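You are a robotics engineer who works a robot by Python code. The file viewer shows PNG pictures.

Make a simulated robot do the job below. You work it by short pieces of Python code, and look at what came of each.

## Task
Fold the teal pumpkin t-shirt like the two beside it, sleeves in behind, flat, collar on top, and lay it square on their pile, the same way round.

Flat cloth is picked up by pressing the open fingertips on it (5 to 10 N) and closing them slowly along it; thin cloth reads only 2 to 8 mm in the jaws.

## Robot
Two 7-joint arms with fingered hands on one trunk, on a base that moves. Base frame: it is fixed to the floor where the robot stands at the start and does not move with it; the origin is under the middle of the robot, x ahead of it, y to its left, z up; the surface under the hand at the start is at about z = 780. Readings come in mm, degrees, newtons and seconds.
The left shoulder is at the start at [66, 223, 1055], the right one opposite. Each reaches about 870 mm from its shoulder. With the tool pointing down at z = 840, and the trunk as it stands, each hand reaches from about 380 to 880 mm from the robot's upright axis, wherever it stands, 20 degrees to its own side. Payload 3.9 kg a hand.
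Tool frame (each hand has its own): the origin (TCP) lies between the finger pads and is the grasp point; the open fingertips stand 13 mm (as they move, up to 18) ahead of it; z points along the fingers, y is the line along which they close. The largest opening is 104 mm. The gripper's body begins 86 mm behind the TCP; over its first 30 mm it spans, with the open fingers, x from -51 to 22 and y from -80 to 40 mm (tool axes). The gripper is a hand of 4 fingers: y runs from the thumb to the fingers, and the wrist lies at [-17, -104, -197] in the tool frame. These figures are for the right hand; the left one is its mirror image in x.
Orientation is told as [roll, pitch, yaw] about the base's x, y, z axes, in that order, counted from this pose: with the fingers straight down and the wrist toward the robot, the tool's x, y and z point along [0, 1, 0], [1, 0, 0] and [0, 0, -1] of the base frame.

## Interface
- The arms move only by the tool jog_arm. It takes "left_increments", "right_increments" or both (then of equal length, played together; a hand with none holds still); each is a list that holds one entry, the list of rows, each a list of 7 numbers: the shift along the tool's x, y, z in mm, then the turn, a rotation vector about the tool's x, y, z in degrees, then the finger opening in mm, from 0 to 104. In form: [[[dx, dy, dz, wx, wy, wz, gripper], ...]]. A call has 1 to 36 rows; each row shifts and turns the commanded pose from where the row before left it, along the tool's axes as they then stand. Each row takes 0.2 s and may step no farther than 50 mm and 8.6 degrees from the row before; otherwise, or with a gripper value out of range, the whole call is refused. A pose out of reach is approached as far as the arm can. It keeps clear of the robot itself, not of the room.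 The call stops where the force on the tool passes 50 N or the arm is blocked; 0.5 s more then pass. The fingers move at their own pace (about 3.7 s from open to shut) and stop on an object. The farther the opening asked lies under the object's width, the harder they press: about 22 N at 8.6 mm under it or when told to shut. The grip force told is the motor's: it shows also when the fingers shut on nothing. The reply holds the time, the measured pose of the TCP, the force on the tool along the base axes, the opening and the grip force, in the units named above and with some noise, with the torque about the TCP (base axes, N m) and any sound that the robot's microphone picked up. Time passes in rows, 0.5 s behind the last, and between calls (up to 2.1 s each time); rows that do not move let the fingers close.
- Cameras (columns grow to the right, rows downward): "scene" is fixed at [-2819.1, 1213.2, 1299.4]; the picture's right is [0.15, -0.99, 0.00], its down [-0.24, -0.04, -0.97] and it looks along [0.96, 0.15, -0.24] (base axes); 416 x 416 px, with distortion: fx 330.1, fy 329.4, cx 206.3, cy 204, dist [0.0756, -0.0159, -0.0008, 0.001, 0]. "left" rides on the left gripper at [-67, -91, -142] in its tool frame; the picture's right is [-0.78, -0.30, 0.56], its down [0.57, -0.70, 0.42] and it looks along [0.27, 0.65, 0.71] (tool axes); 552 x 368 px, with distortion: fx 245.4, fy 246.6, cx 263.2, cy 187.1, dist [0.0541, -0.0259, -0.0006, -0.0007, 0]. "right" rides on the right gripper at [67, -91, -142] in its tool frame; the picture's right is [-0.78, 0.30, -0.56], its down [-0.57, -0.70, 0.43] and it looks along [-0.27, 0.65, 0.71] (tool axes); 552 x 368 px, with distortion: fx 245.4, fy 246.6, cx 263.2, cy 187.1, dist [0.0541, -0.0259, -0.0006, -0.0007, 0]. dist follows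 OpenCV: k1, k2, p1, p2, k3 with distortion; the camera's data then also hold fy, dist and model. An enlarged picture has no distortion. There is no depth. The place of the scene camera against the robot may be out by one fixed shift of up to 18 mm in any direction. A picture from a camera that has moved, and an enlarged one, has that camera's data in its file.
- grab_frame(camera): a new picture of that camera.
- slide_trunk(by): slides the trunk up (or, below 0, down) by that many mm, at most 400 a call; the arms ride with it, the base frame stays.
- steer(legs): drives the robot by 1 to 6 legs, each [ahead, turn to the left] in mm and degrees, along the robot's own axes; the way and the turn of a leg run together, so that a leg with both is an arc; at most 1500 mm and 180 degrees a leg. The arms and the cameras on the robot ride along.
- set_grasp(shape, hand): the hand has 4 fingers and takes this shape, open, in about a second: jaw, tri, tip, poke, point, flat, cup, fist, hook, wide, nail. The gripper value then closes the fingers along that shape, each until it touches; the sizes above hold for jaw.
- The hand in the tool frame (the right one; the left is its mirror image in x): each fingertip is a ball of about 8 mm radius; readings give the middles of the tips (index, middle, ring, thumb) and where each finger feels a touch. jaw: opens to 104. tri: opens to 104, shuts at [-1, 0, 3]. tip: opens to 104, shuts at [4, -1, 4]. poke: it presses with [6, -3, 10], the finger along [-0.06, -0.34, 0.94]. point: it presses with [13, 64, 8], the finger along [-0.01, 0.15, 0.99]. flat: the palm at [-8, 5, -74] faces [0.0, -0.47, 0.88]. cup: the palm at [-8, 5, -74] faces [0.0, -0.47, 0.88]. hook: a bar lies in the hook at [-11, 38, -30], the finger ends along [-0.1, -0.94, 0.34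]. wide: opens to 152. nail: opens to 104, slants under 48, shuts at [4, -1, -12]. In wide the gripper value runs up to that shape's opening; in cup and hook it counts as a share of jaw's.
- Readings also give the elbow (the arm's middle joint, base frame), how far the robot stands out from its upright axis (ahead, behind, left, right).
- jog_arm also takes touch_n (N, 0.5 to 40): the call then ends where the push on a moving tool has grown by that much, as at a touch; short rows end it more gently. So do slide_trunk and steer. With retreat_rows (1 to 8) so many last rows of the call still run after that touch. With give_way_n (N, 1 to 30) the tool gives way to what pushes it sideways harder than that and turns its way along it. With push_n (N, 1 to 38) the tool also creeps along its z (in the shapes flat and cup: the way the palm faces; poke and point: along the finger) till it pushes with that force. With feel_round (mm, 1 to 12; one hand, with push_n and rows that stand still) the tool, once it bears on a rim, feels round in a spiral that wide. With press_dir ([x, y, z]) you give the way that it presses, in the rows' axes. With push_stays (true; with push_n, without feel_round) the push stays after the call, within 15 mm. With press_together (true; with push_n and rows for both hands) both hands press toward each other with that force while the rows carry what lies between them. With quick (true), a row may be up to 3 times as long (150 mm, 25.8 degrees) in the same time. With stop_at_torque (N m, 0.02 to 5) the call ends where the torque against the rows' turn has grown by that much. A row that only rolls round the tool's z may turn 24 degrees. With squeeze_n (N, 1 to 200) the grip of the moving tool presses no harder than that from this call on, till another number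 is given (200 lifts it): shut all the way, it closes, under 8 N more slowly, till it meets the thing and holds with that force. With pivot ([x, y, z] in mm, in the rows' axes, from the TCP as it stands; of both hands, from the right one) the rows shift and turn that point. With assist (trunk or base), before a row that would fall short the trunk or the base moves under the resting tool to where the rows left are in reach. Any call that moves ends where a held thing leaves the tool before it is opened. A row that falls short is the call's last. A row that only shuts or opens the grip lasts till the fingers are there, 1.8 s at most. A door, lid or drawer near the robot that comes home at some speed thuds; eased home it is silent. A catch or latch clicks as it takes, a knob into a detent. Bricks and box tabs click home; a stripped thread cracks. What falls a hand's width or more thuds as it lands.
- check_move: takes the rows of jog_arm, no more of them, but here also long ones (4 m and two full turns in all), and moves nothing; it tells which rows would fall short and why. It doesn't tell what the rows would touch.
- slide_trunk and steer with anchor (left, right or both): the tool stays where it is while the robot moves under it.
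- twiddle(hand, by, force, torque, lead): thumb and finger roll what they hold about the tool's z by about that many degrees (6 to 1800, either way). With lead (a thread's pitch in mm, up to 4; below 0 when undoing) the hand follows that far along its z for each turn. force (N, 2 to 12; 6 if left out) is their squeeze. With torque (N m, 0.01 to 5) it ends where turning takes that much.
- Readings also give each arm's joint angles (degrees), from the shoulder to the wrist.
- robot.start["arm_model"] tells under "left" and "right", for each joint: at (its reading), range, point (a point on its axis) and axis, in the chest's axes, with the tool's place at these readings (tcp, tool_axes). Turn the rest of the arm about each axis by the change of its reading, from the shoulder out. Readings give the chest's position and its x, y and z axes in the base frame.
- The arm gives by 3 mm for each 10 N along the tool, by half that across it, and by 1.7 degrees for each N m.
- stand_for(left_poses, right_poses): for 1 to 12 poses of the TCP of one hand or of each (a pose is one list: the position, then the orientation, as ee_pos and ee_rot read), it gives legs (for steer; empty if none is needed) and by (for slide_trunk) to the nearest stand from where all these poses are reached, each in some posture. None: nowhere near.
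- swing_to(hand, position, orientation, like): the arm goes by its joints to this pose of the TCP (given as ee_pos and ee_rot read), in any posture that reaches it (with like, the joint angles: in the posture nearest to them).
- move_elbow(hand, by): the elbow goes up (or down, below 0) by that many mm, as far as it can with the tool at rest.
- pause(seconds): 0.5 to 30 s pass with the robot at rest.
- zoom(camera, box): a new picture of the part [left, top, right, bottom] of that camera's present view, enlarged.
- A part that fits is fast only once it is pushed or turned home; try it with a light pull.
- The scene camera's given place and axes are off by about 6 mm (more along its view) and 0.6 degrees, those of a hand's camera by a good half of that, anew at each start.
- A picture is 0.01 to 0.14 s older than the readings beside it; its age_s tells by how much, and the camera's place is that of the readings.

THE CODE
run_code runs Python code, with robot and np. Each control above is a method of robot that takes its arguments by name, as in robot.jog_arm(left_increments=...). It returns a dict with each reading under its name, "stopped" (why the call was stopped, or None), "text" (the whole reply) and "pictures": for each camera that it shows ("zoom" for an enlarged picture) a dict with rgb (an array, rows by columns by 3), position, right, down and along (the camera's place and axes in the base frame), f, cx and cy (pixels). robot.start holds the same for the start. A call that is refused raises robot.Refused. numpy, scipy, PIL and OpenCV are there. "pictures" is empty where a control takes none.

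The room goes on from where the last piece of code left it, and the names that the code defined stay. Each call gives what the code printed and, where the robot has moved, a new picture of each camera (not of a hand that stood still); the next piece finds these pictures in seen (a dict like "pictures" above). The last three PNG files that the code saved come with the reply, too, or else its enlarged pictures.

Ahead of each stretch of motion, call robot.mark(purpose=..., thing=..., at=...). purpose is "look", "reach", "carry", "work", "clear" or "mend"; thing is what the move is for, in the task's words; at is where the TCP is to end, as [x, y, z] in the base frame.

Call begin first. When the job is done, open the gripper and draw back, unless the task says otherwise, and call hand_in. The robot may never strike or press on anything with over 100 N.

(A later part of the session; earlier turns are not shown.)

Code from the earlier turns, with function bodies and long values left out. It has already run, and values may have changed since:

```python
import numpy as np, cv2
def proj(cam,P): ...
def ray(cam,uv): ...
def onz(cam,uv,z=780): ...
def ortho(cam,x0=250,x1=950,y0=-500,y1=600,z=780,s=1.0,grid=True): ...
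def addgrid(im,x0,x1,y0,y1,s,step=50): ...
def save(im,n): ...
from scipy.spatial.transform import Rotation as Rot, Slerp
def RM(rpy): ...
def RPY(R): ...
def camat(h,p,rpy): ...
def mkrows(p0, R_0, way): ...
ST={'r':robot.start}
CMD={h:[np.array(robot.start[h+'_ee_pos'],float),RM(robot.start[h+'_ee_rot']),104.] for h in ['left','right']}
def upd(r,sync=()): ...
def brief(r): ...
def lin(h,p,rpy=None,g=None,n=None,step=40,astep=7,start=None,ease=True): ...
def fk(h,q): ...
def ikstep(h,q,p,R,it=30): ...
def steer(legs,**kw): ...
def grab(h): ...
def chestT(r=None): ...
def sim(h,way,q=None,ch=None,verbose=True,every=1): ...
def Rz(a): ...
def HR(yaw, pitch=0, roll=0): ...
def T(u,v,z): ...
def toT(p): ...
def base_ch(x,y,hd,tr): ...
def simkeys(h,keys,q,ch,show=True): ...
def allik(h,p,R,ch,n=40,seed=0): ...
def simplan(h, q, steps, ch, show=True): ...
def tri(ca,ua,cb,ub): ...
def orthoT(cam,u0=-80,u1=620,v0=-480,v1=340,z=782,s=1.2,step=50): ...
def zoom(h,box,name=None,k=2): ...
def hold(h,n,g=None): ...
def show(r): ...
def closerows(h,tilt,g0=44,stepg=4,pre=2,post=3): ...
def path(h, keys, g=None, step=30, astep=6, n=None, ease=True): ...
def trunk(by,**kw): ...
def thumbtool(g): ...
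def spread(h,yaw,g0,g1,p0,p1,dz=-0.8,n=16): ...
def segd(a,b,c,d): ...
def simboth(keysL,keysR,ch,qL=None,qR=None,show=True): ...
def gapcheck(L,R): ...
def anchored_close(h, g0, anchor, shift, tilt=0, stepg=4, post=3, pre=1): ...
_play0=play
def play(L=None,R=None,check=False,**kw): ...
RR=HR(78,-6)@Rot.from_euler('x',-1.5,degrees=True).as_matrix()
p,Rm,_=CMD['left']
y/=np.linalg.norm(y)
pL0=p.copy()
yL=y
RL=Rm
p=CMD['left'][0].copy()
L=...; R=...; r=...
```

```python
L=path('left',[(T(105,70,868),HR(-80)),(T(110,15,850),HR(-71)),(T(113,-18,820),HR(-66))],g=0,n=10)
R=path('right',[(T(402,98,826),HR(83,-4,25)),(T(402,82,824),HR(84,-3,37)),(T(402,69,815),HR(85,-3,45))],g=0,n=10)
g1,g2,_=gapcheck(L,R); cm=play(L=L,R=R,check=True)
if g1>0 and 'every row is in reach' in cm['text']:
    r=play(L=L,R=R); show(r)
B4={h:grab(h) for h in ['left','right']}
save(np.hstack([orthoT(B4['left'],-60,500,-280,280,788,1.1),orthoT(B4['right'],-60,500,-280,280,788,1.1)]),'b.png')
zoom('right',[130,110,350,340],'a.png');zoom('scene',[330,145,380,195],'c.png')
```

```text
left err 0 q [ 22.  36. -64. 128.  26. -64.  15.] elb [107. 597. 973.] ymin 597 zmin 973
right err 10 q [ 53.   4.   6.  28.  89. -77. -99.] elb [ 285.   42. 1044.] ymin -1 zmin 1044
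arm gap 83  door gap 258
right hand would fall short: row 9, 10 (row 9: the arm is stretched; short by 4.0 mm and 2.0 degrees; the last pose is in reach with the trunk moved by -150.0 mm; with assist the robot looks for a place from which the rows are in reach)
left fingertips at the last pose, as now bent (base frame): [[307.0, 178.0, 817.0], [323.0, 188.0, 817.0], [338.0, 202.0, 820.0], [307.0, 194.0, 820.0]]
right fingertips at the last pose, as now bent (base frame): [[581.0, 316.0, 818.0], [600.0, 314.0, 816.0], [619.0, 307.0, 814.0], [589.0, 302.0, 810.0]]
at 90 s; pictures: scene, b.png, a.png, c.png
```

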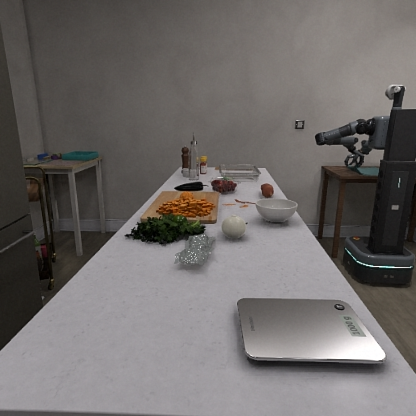

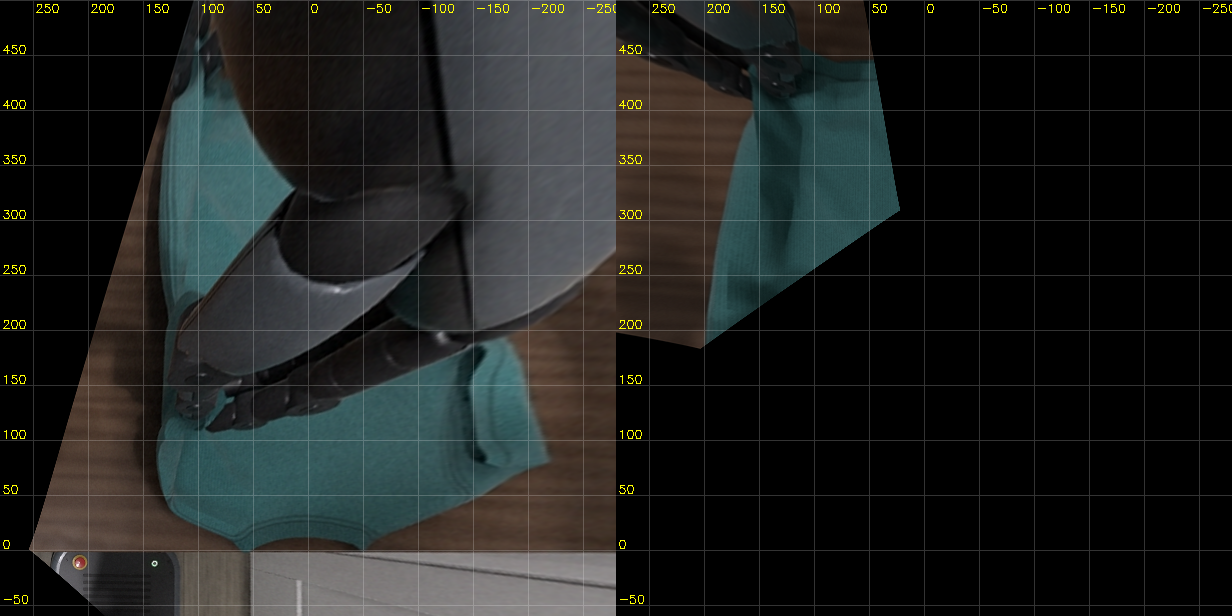

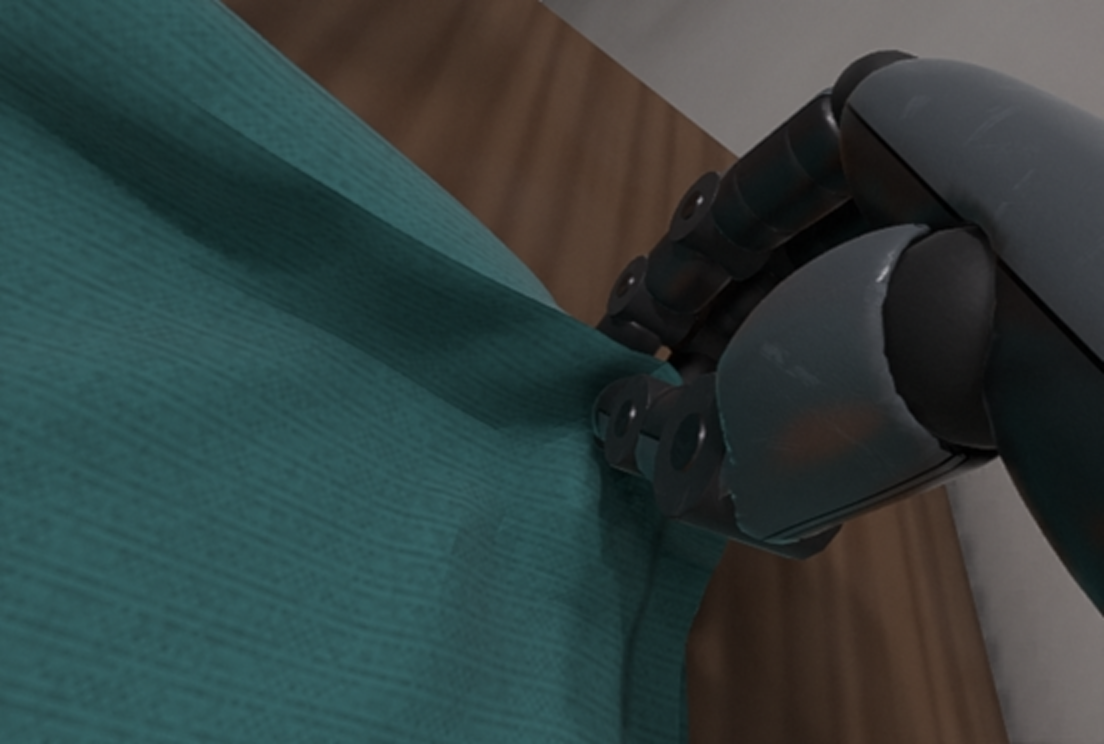

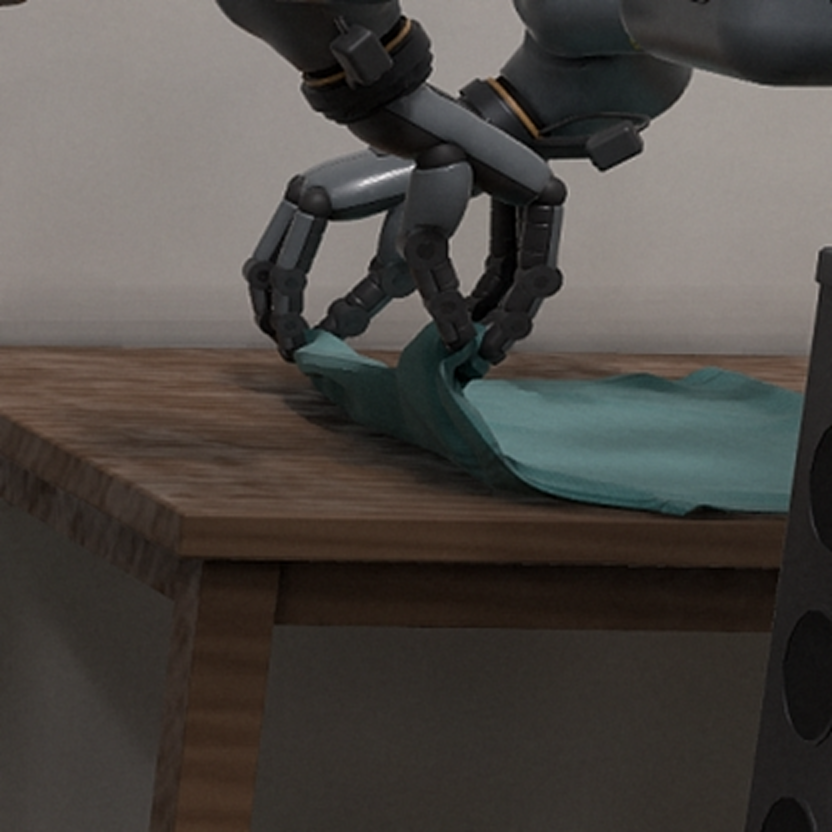

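```python
R=path('right',[(T(402,98,826),HR(81,-5,25)),(T(402,82,824),HR(80,-6,37)),(T(402,69,815),HR(79,-7,44))],g=0,n=10)
g1,g2,_=gapcheck(L,R); cm=play(L=L,R=R,check=True)
if g1>0 and 'every row is in reach' in cm['text']:
    r=play(L=L,R=R); show(r)
B4={h:grab(h) for h in ['left','right']}
save(np.hstack([orthoT(B4['left'],-60,500,-280,280,788,1.1),orthoT(B4['right'],-60,500,-280,280,788,1.1)]),'b.png')
zoom('right',[130,110,350,340],'a.png');zoom('scene',[330,145,380,195],'c.png')
```

```text
left err 0 q [ 22.  36. -64. 128.  26. -64.  15.] elb [107. 597. 973.] ymin 597 zmin 973
right err 0 q [ 47.  14. -24.  40. 116. -62. -94.] elb [ 2.730e+02 -1.000e+00  1.024e+03] ymin -13 zmin 1023
arm gap 95  door gap 247
every row is in reach
left fingertips at the last pose, as now bent (base frame): [[307.0, 178.0, 817.0], [323.0, 188.0, 817.0], [338.0, 202.0, 820.0], [307.0, 194.0, 820.0]]
right fingertips at the last pose, as now bent (base frame): [[583.0, 317.0, 818.0], [602.0, 313.0, 815.0], [619.0, 303.0, 813.0], [589.0, 302.0, 810.0]]
t 92.4 stopped None
  left [307.7, 191.4, 820.2] [-0.1, -0.1, -60.9] F [-0.2, -0.1, 0.0] open 5.9 grip 22.5 elb [106.9, 596.9, 972.9]
  right [589.5, 303.1, 810.6] [3.9, -43.7, 79.7] F [-0.1, -0.4, 0.4] open 5.0 grip 22.1 elb [273.0, 2.1, 1024.0]
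left T [111.4 -19.  820.2] cmd [113. -18. 820.] [('left_fingertips', [[-7.9, 12.4, 3.8], [11.0, 10.9, 3.5], [30.1, 5.8, -0.1], [0.1, -2.0, 0.0]])] [22.0, 36.2, -64.5, 127.8, 26.1, -63.8, 15.1]
right T [402.3  66.2 810.6] cmd [402.  69. 815.] [('right_fingertips', [[8.1, 11.6, 4.2], [-11.1, 10.1, 3.8], [-29.7, 5.3, 0.0], [0.4, -1.9, -0.1]])] [46.8, 13.0, -22.5, 39.4, 114.9, -62.1, -93.5]
at 93 s; pictures: scene, right, left, b.png, a.png, c.png
```

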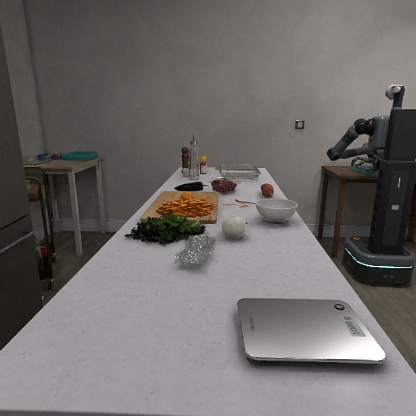

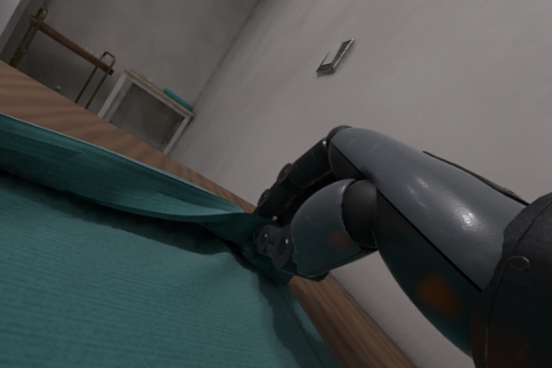

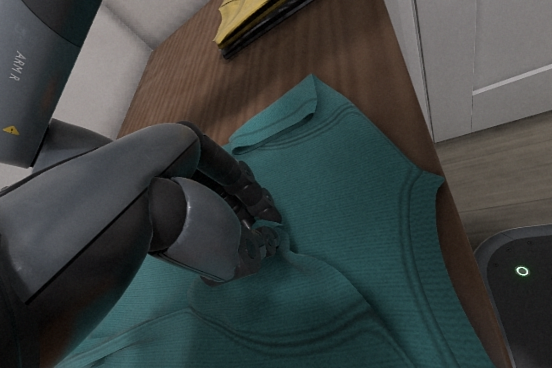

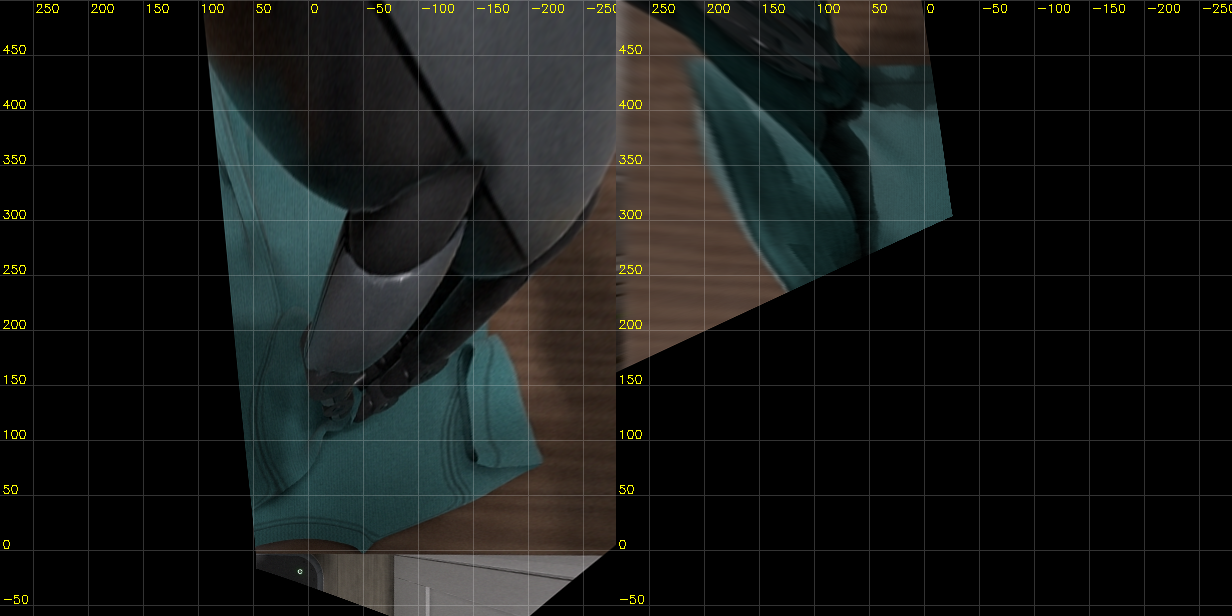

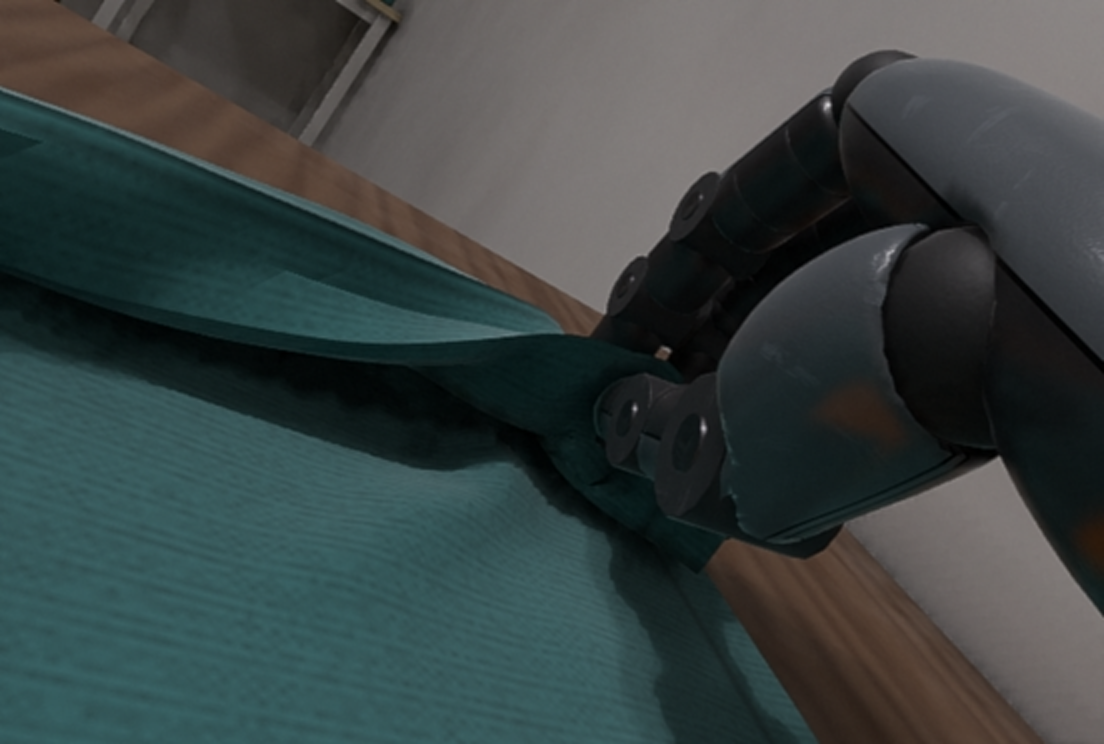

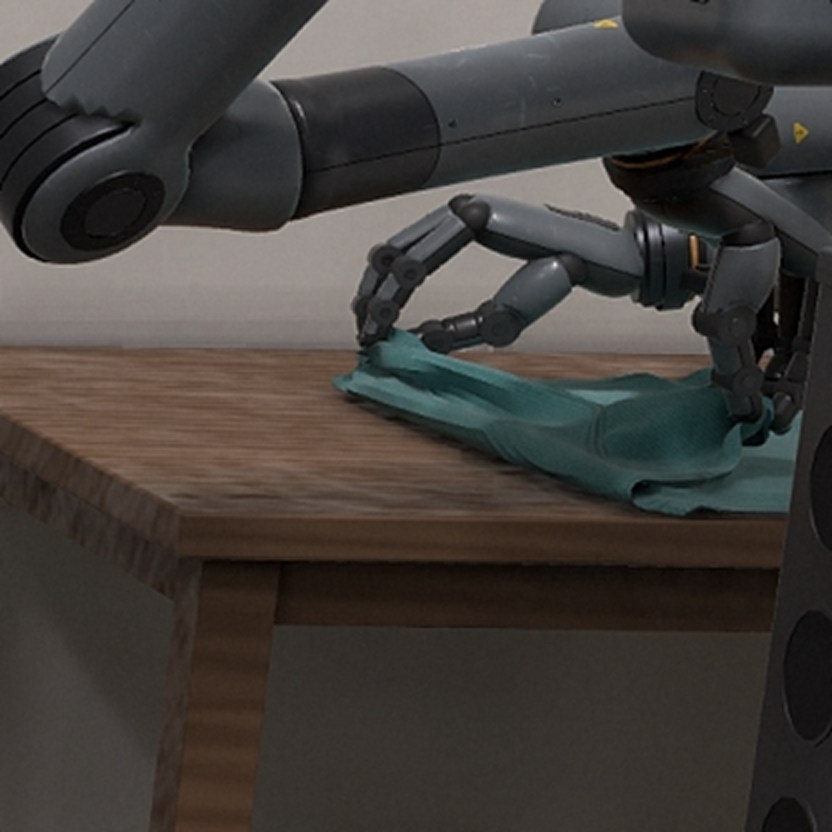

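```python
robot.mark(purpose='clear',thing='left hem corner of the teal t-shirt',at=T(398,60,870).round().tolist())
upd(ST['r'],['right'])
R=[(T(402,66,816),HR(79,-7,42),20.),(T(402,65,822),HR(79,-7,38),44.),(T(402,65,822),HR(79,-7,38),44.)]
R+=lin('right',T(398,55,872),HR(78,-7,8),g=44,n=7,start=[R[-1][0],R[-1][1],44])
gapcheck(hold('left',1),R)
r=play(R=R); show(r)
B5={h:grab(h) for h in ['left','right']}
save(np.hstack([orthoT(B5['left'],-60,500,-280,280,788,1.1),orthoT(B5['right'],-60,500,-280,280,788,1.1)]),'b.png')
zoom('right',[80,130,340,368],'a.png');zoom('scene',[335,150,380,195],'c.png')
```

```text
left err 0 q [ 22.  36. -64. 128.  26. -64.  15.] elb [107. 597. 973.] ymin 597 zmin 973
right err 0 q [ 54.  31. -51.  77.  83. -52. -40.] elb [ 295.  -63. 1072.] ymin -64 zmin 1018
arm gap 98  door gap 218
t 95.0 stopped None
  left [307.7, 191.8, 820.6] [-0.1, -0.2, -60.9] F [0.0, 0.2, -0.1] open 5.9 grip 22.5 elb [106.1, 597.1, 973.0]
  right [585.4, 292.0, 873.2] [-5.5, -9.5, 83.2] F [-0.4, -0.1, -0.2] open 43.6 grip 0.1 elb [294.9, -66.0, 1074.1]
left T [111.5 -18.6 820.6] cmd [113. -18. 820.] [('left_fingertips', [[-7.9, 12.4, 3.8], [11.0, 10.9, 3.5], [30.1, 5.8, -0.1], [0.1, -2.0, 0.0]])] [21.9, 36.2, -64.5, 127.9, 26.1, -63.7, 15.0]
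right T [397.2  55.5 873.2] cmd [398.  55. 872.] [('right_fingertips', [[8.6, 29.8, 3.4], [-10.7, 29.9, 4.7], [-32.3, 29.0, -0.1], [0.1, -30.9, 3.3]])] [54.4, 31.4, -52.1, 78.2, 83.6, -50.8, -39.4]
at 95 s; pictures: scene, right, b.png, a.png, c.png
```

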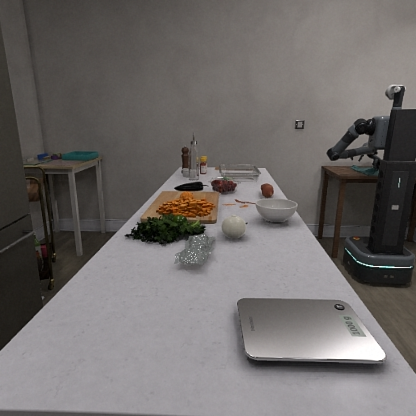

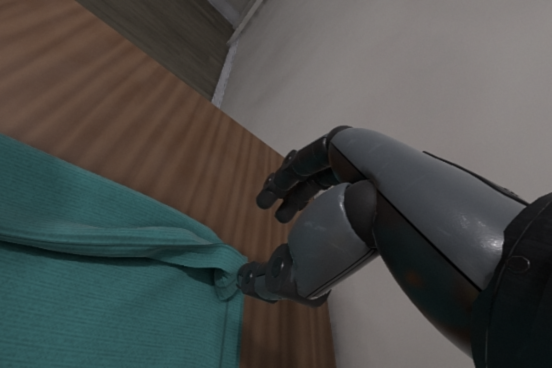

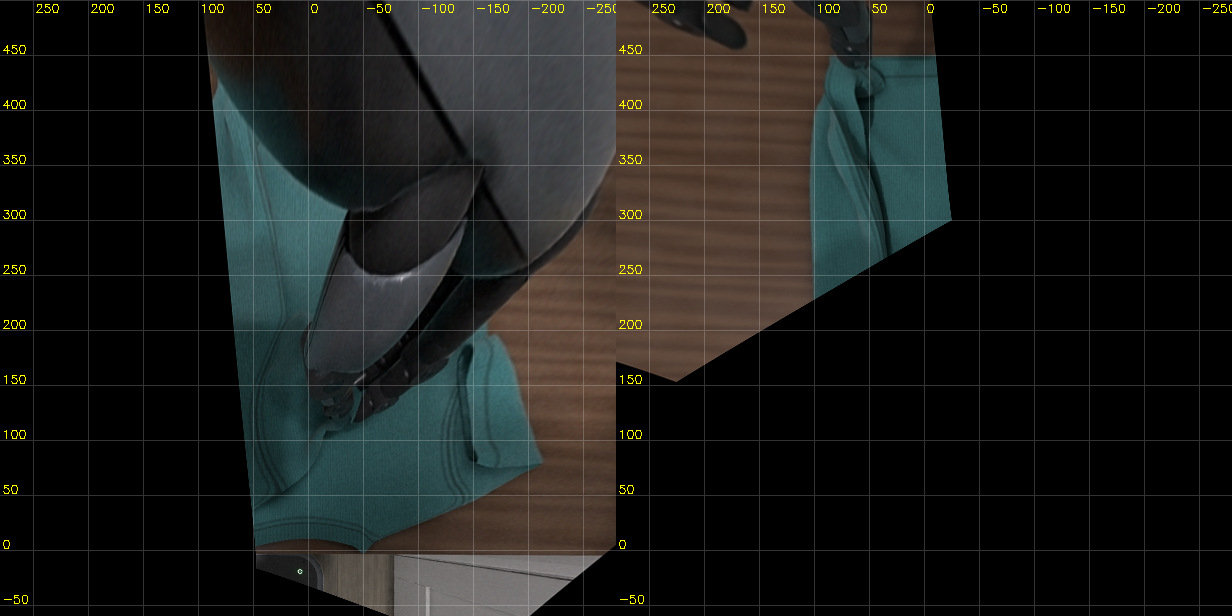

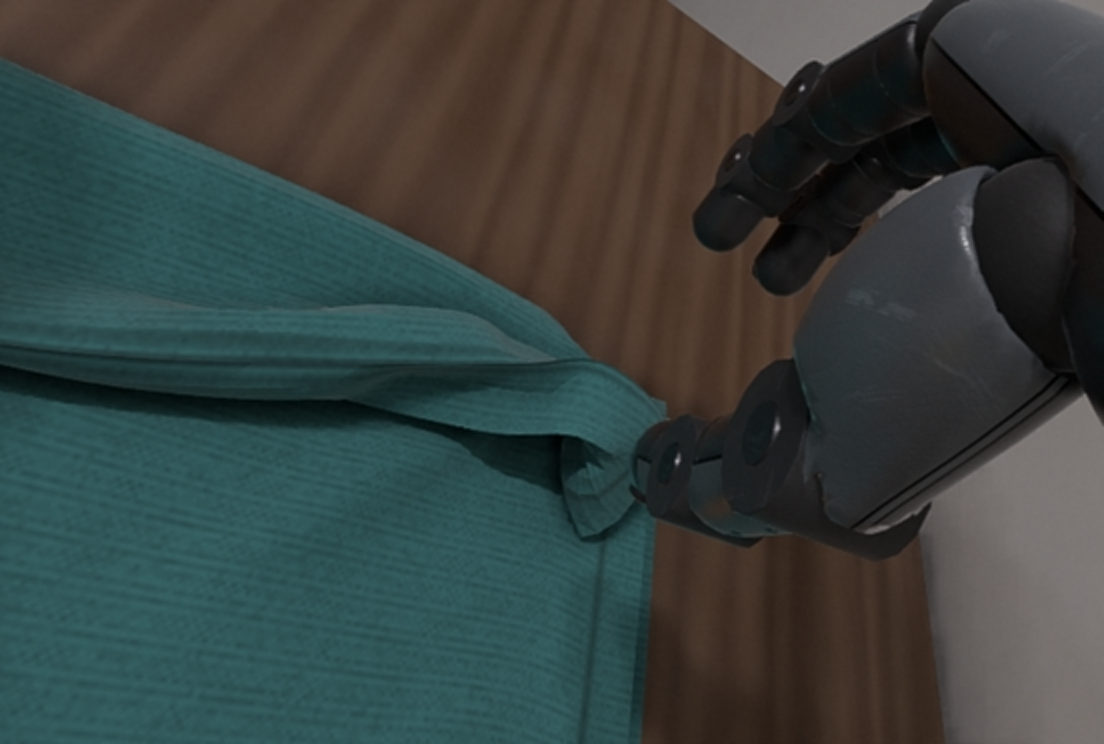

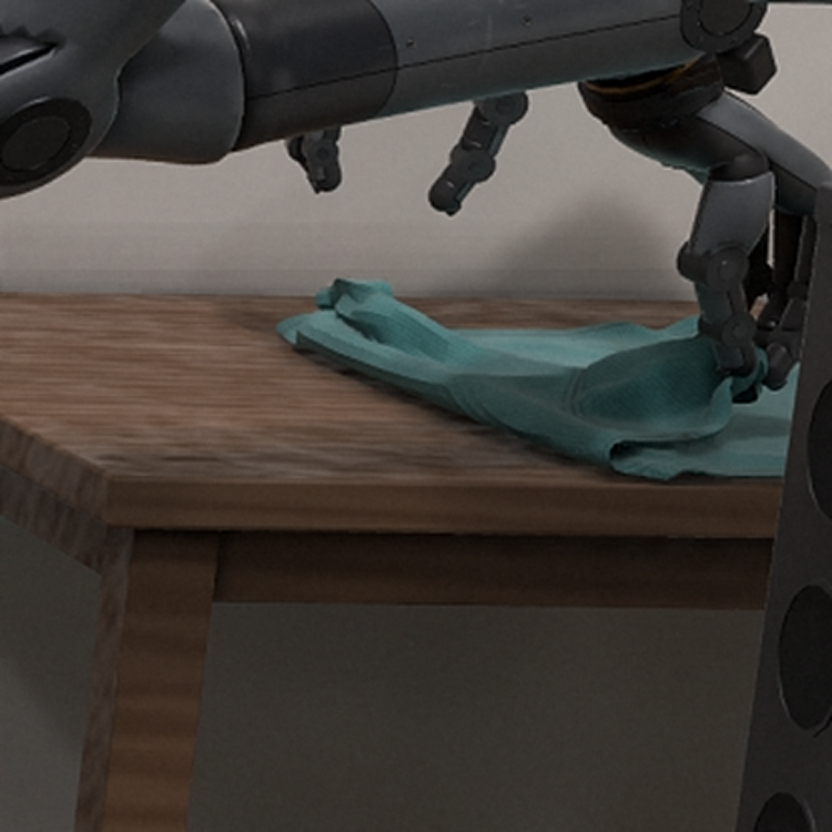

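```python
robot.mark(purpose='work',thing='lay the left sleeve of the teal t-shirt flat',at=T(128,-50,802).round().tolist())
RL=HR(-63)@Rot.from_euler('x',-2,degrees=True).as_matrix()
r=play(L=lin('left',T(113,-16,807),RL,g=0,n=3))
r=play(L=hold('left',8,0),push_n=3); CMD['left'][2]=0; print(r['left_wrist_torque'])
if r['left_contact_force'][2]>1.2:
    p,Rm,_=CMD['left']; y=Rm[:,1].copy(); y[2]=0; y/=np.linalg.norm(y)
    L=[(p+y*(6.5+0.492*g),Rm,float(g)) for g in range(14,80,5)]
    r=play(L=L,push_n=2.5); show(r)
zoom('left',[180,100,420,360],'a.png');zoom('scene',[340,150,385,195],'c.png')
```

```text
t 96.3 stopped None
  left [308.4, 193.9, 807.6] [-0.3, -2.1, -57.9] F [0.0, -0.2, 0.6] open 5.9 grip 21.5 elb [89.1, 599.1, 967.0]
  right [585.9, 291.6, 872.5] [-5.4, -9.5, 83.2] F [-0.2, 0.0, -0.1] open 43.6 grip 0.0 elb [295.0, -65.1, 1073.9]
t 98.3 stopped None
  left [308.6, 194.2, 799.5] [-0.2, -2.1, -58.0] F [0.0, -0.2, 0.9] open 5.9 grip 22.3 elb [86.7, 598.0, 965.1]
  right [585.9, 291.5, 872.5] [-5.5, -9.5, 83.2] F [-0.1, -0.1, -0.2] open 43.6 grip 0.0 elb [295.0, -65.1, 1073.9]
[0.04, 0.0, 0.0]
at 98 s; pictures: scene, left, a.png, c.png
```

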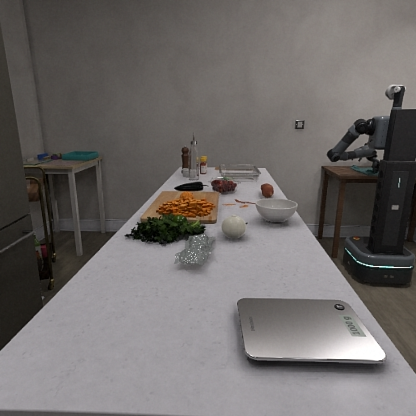

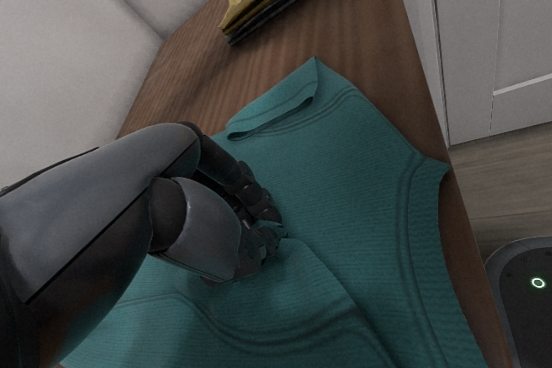

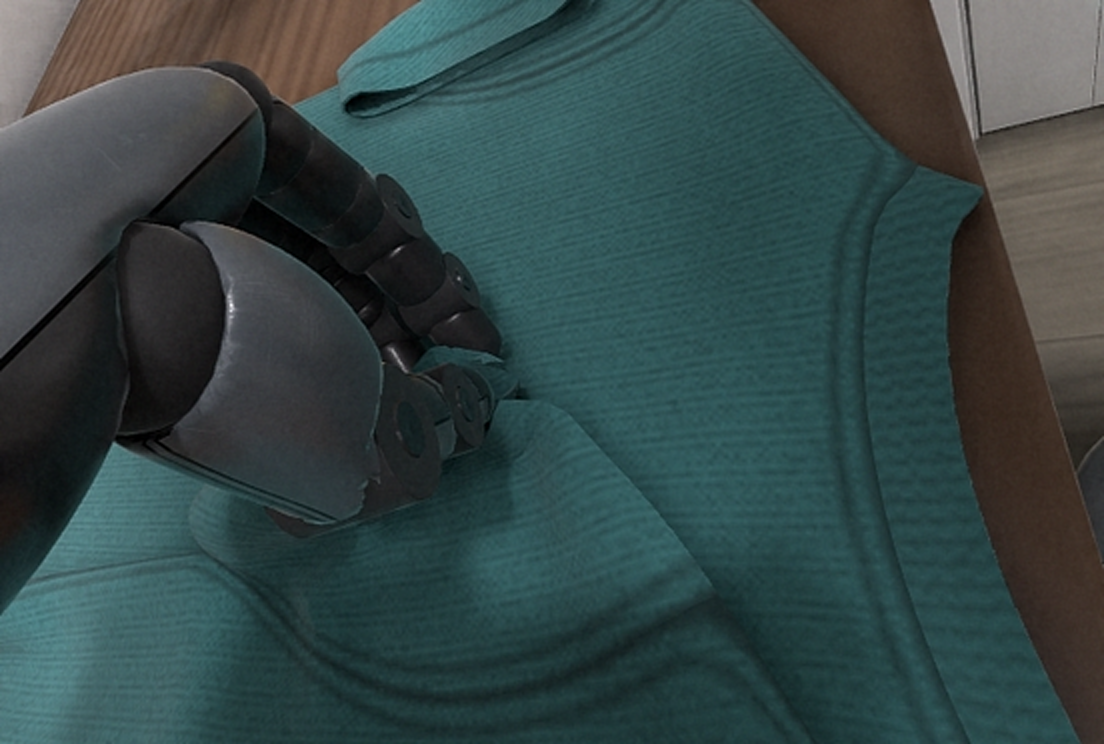

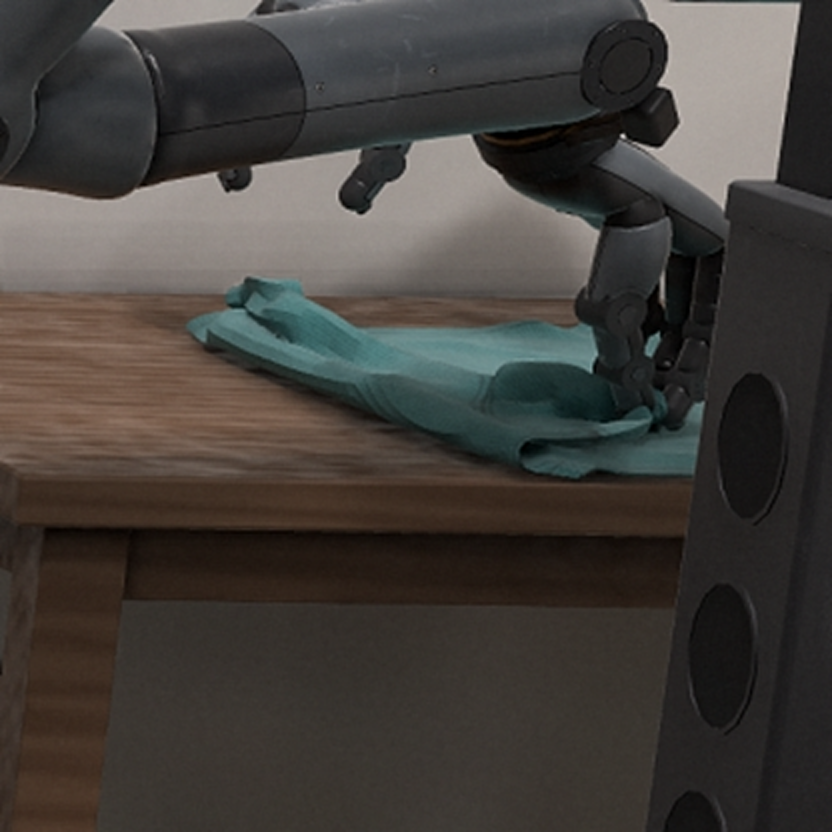

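```python
p,Rm,_=CMD['left']; y=Rm[:,1].copy(); y[2]=0; y/=np.linalg.norm(y)
L=hold('left',3,0)+[(p+y*(6.5+0.492*g),Rm,float(g)) for g in range(14,80,5)]
r=play(L=L,push_n=2.5); show(r)
zoom('left',[180,100,420,360],'a.png');zoom('scene',[340,150,385,195],'c.png')
```

```text
t 102.1 stopped None
  left [332.5, 154.5, 798.5] [-0.2, -2.0, -58.0] F [-0.2, -0.2, 0.3] open 77.9 grip 0.0 elb [116.1, 560.9, 957.1]
  right [586.0, 291.4, 872.4] [-5.4, -9.5, 83.2] F [0.0, -0.3, -0.2] open 43.6 grip 0.2 elb [295.0, -65.1, 1073.9]
left T [132.7 -58.  798.5] cmd [132.7 -58.  798.5] [('left_fingertips', [[-11.5, 47.0, 3.7], [11.1, 47.7, 3.7], [33.9, 47.0, 0.0], [1.3, -47.1, 2.7]])] [23.0, 28.3, -66.0, 117.9, 21.5, -60.4, 17.2]
right T [397.8  54.9 872.4] cmd [398.  55. 872.] [('right_fingertips', [[8.6, 29.8, 3.4], [-10.7, 29.9, 4.7], [-32.3, 29.0, -0.1], [0.1, -30.9, 3.3]])] [54.3, 31.3, -52.1, 78.1, 83.7, -50.7, -39.7]
at 102 s; pictures: scene, left, a.png, c.png
```

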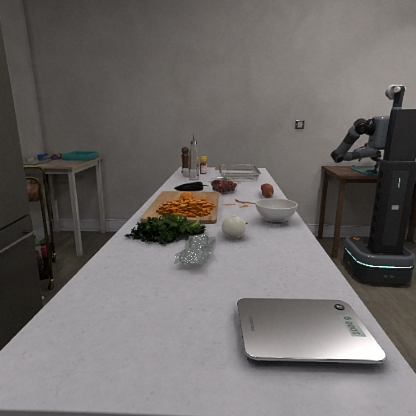

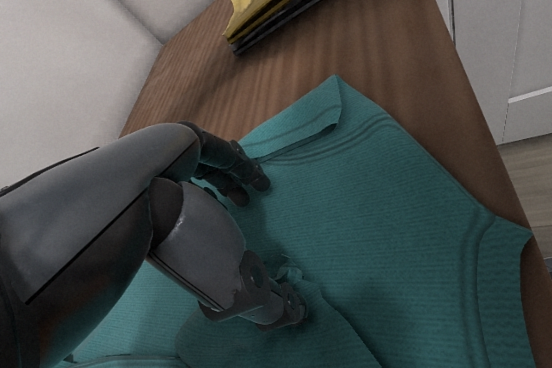

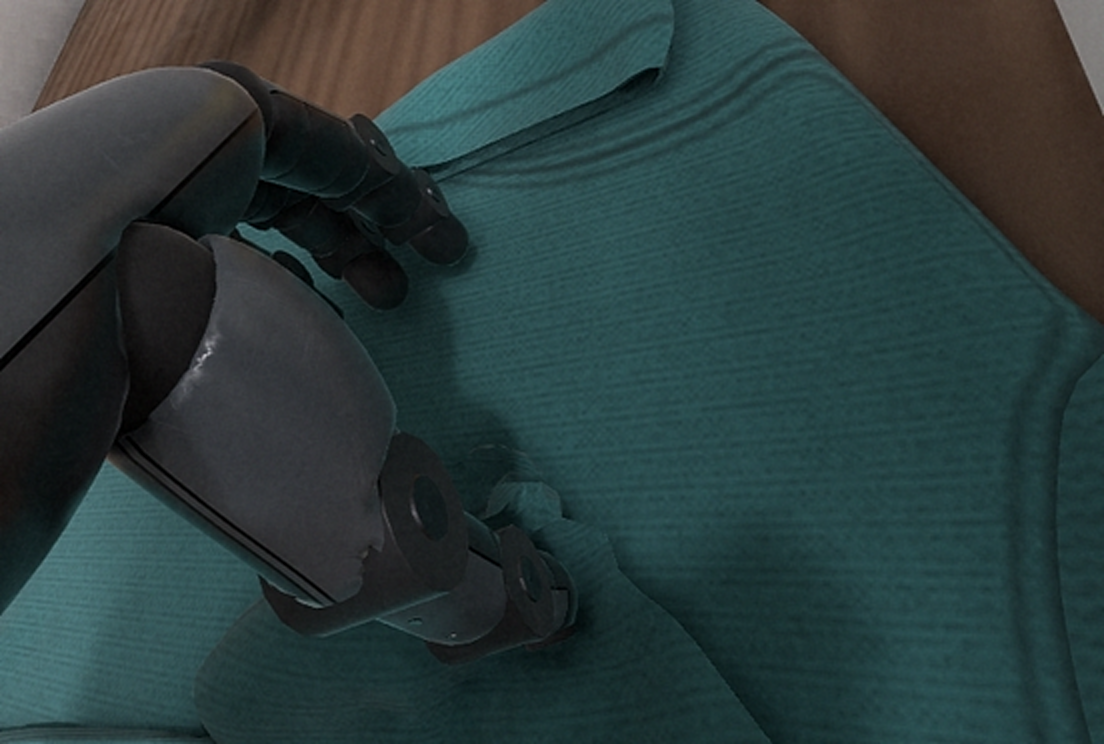

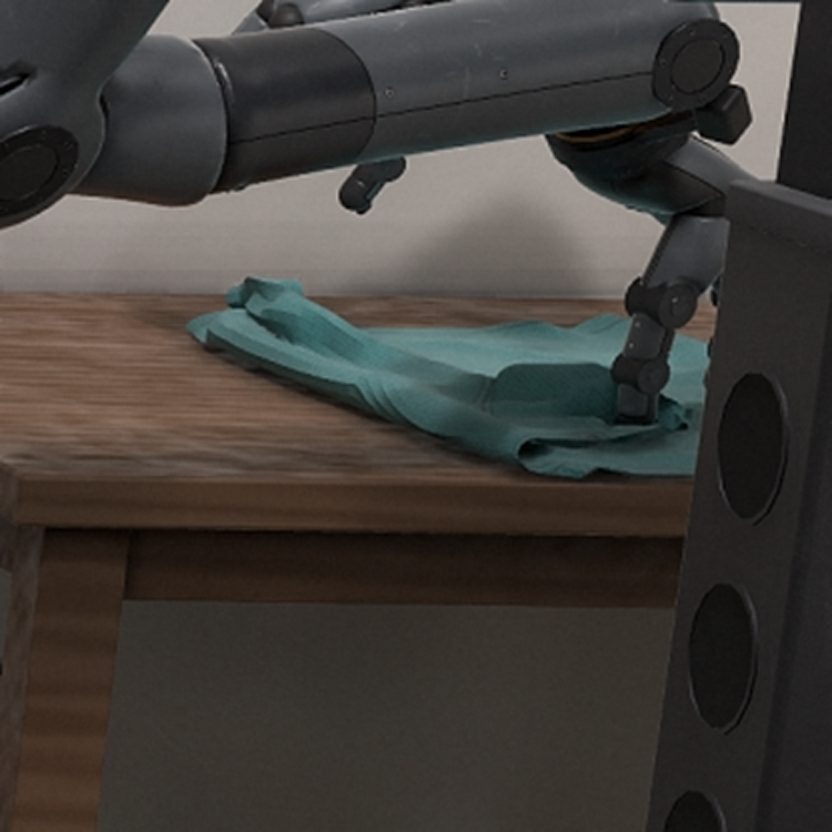

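```python
robot.mark(purpose='clear',thing='left sleeve of the teal t-shirt',at=T(215,20,900).round().tolist())
L=path('left',[(T(140,-52,840),HR(-65)),(T(215,20,905),HR(-75))],g=44,n=9)
L=[(p,R,78. if i<2 else 44.) for i,(p,R,g) in enumerate(L)]
R=path('right',[(T(330,-170,905),HR(88,0,0))],g=72,n=9)
g1,g2,_=gapcheck(L,R); cm=play(L=L,R=R,check=True)
if g1>0 and g2>20 and 'every row is in reach' in cm['text']:
    r=play(L=L,R=R); show(r)
B6={h:grab(h) for h in ['left','right']}
save(np.hstack([orthoT(B6['left'],-60,500,-280,280,788,1.1),orthoT(B6['right'],-60,500,-280,280,788,1.1)]),'b.png')
zoom('left',[250,130,520,368],'a.png');zoom('right',[0,20,330,260],'c.png')
```

```text
left err 0 q [ 36.  40. -48. 122.  59. -69.  -4.] elb [ 170.  611. 1027.] ymin 561 zmin 961
right err 0 q [ 46.  58. -42.  90. 103. -74. -59.] elb [ 242. -190. 1116.] ymin -190 zmin 1076
arm gap 102  door gap 101
every row is in reach
left fingertips at the last pose, as now bent (base frame): [[413.0, 193.0, 901.0], [434.0, 200.0, 901.0], [455.0, 208.0, 905.0], [391.0, 286.0, 902.0]]
right fingertips at the last pose, as now bent (base frame): [[529.0, 91.0, 901.0], [549.0, 92.0, 901.0], [569.0, 93.0, 905.0], [541.0, 30.0, 902.0]]
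t 104.2 stopped None
  left [406.9, 240.1, 905.7] [0.2, -0.4, -69.6] F [-0.3, -0.1, 0.1] open 44.2 grip 0.1 elb [169.0, 611.9, 1026.1]
  right [538.4, 61.4, 904.6] [-0.2, -0.3, 93.5] F [0.1, 0.1, 0.1] open 72.6 grip 0.1 elb [240.9, -190.9, 1117.0]
left T [214.7  20.4 905.7] cmd [215.  20. 905.] [('left_fingertips', [[-9.2, 30.2, 3.9], [10.5, 28.4, 3.9], [31.9, 29.5, -0.7], [-0.6, -31.4, 3.3]])] [35.6, 40.5, -47.2, 122.1, 59.0, -68.8, -4.3]
right T [ 329.1 -169.7  904.6] cmd [ 330. -170.  905.] [('right_fingertips', [[10.4, 43.6, 4.3], [-11.2, 43.8, 3.9], [-33.6, 43.3, 0.2], [-0.4, -44.8, 3.1]])] [46.3, 58.6, -42.2, 90.2, 103.8, -73.2, -59.0]
at 104 s; pictures: scene, right, left, b.png, a.png, c.png
```

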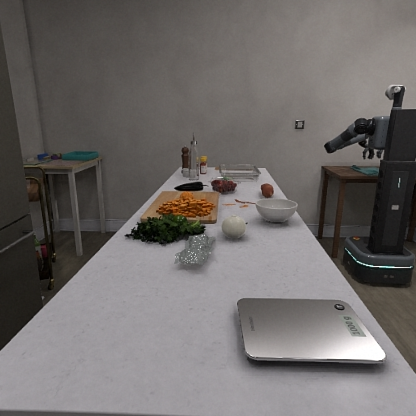

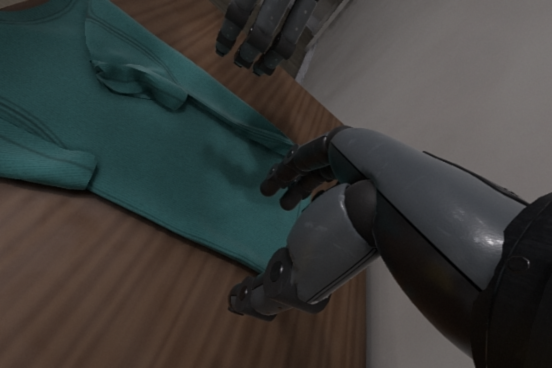

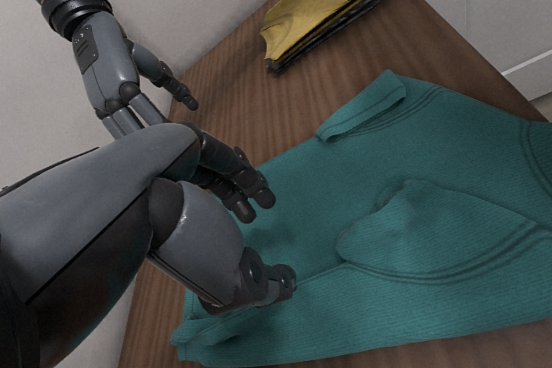

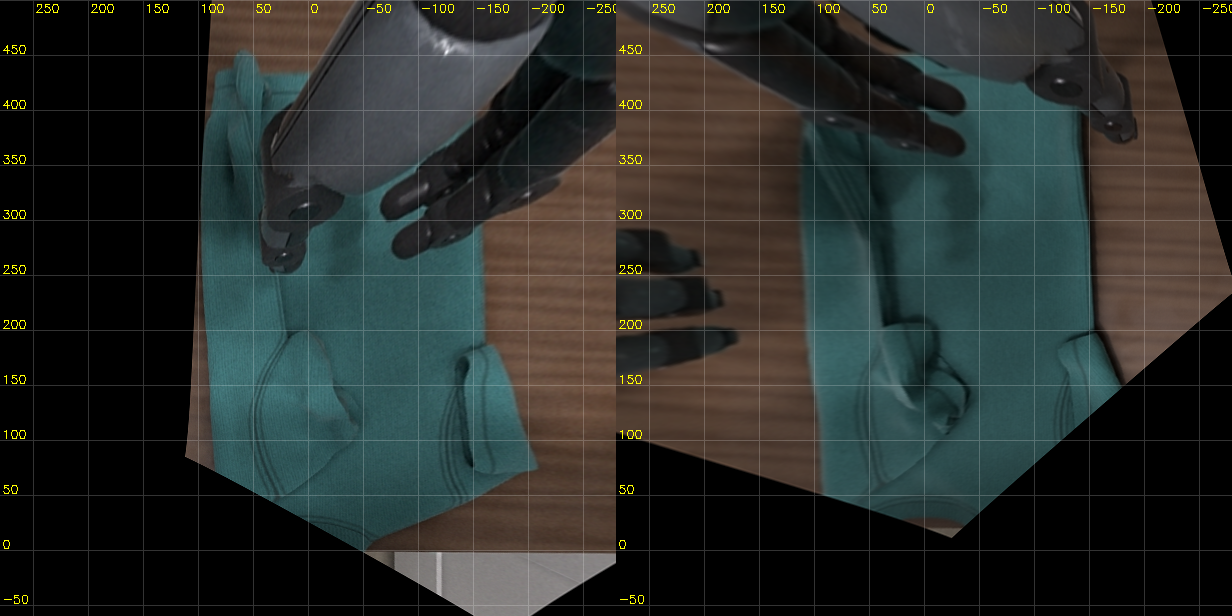

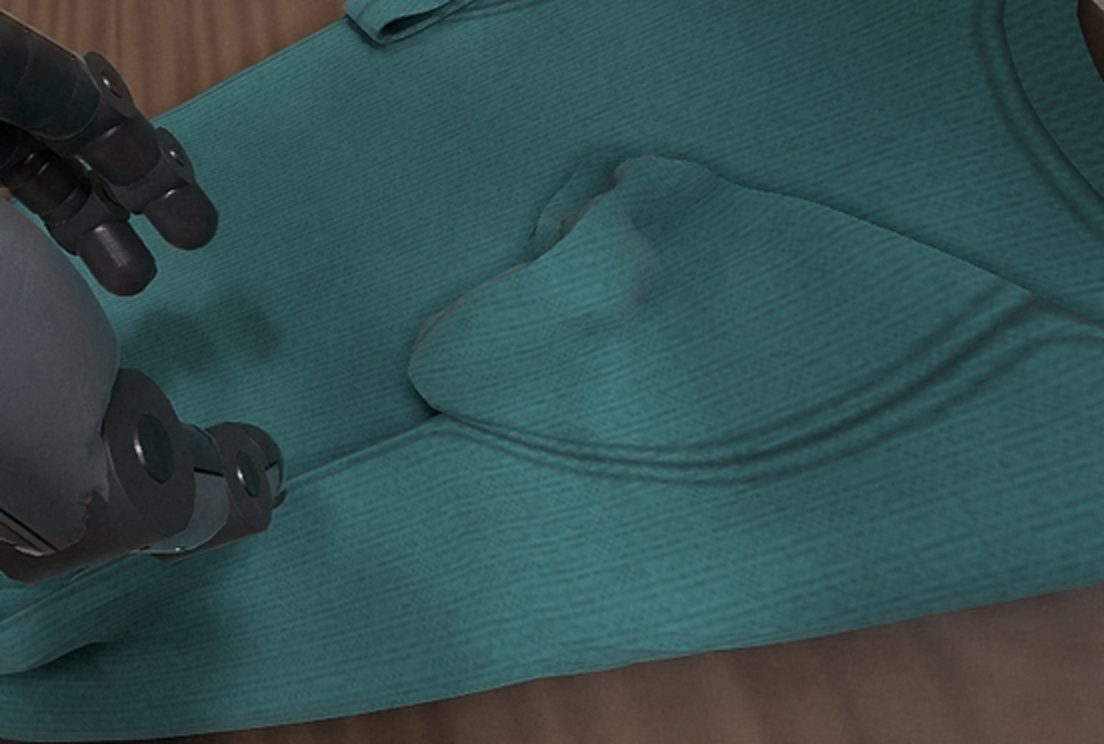

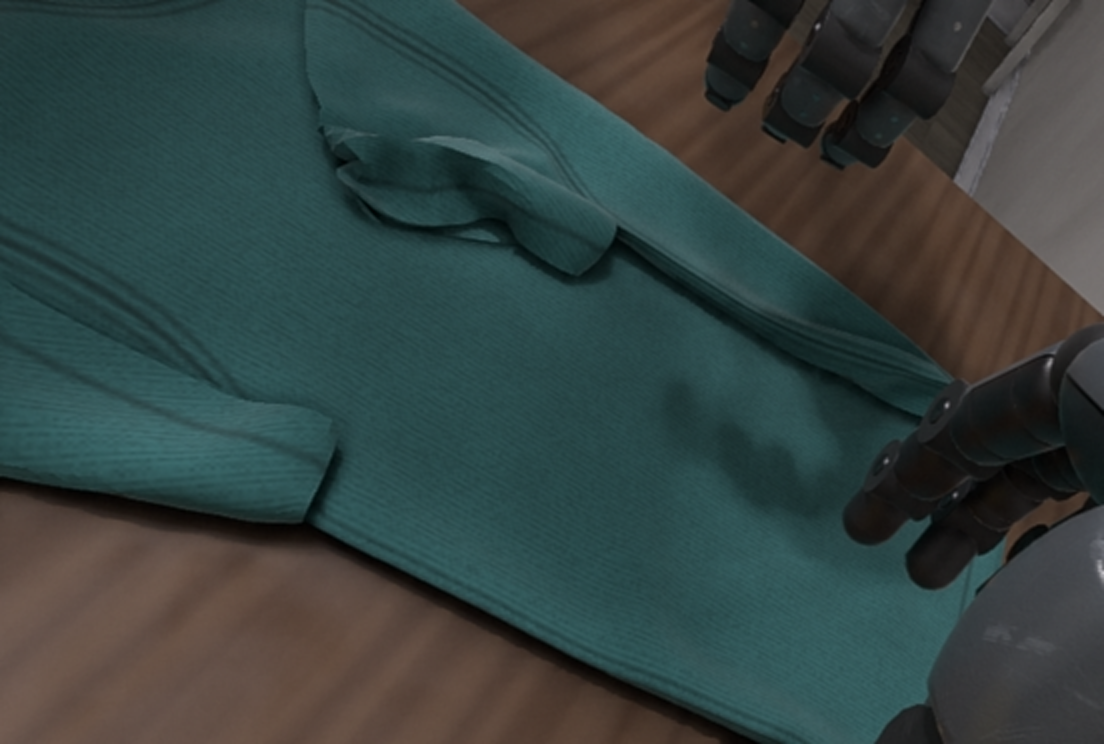

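```python
def spread_push(h,g0,g1,push,stepg=5,pre=4):
    p,Rm,_=CMD[h]; y=Rm[:,1].copy(); y[2]=0; y/=np.linalg.norm(y)
    W=hold(h,pre,g0)+[(p+y*0.492*(g-g0),Rm,float(g)) for g in np.arange(max(g0+stepg,14),g1+0.1,stepg)]
    return play(**{h[0].upper():W},push_n=push)
robot.mark(purpose='mend',thing='smooth the left sleeve of the teal t-shirt',at=T(140,22,797).round().tolist())
RL=HR(-72)@Rot.from_euler('x',-2.5,degrees=True).as_matrix()
L=path('left',[(T(150,24,845),RL),(T(140,24,798),RL)],g=14,n=9)
gapcheck(L,hold('right',1))
r=play(L=L)
r=play(L=hold('left',5),push_n=3.5); print(r['left_wrist_torque'])
robot.mark(purpose='mend',thing='smooth the left sleeve of the teal t-shirt',at=T(152,-13,797).round().tolist())
r=spread_push('left',14,94,3.5,pre=1); show(r)
zoom('right',[40,20,240,160],'a.png');zoom('scene',[340,150,385,195],'c.png')
```

```text
left err 0 q [ 18.  42. -57. 125.  39. -56.  -2.] elb [ 86. 623. 983.] ymin 614 zmin 983
right err 0 q [ 47.  58. -42.  90. 104. -73. -59.] elb [ 242. -190. 1118.] ymin -190 zmin 1118
arm gap 146  door gap 100
t 106.5 stopped None
  left [331.6, 236.5, 798.2] [0.1, -2.7, -66.9] F [0.0, -0.2, 0.7] open 13.9 grip 0.0 elb [86.2, 624.1, 982.9]
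  right [538.8, 61.7, 904.9] [-0.2, -0.2, 93.5] F [-0.2, 0.3, 0.1] open 72.6 grip 0.0 elb [241.9, -190.1, 1116.9]
t 108.0 stopped None
  left [332.5, 236.7, 796.4] [0.1, -2.7, -66.9] F [0.5, -0.1, 3.7] open 13.2 grip 0.1 elb [86.0, 623.1, 983.1]
  right [538.7, 61.6, 904.8] [-0.2, -0.2, 93.5] F [0.1, 0.3, -0.3] open 72.6 grip 0.2 elb [241.9, -190.1, 1116.9]
[0.09, 0.01, 0.0]
t 111.9 stopped None
  left [347.9, 200.1, 795.6] [0.1, -2.5, -66.9] F [0.2, -0.4, 1.4] open 90.4 grip 0.1 elb [110.9, 593.0, 971.1]
  right [538.8, 61.5, 904.9] [-0.2, -0.2, 93.5] F [0.1, 0.3, -0.1] open 72.6 grip 0.2 elb [242.0, -191.0, 1117.0]
left T [152.3 -14.  795.6] cmd [152.3 -14.  795.6] [('left_fingertips', [[-12.5, 53.8, 4.1], [11.8, 54.4, 4.0], [33.9, 55.0, 0.7], [-0.9, -57.6, 1.5]])] [22.2, 35.0, -59.4, 119.5, 36.6, -57.3, -0.2]
right T [ 329.5 -169.7  904.9] cmd [ 330. -170.  905.] [('right_fingertips', [[10.4, 43.6, 4.3], [-11.2, 43.8, 3.9], [-33.6, 43.3, 0.2], [-0.4, -44.8, 3.1]])] [46.4, 58.5, -42.2, 90.1, 103.7, -73.3, -58.9]
at 112 s; pictures: scene, left, a.png, c.png
```

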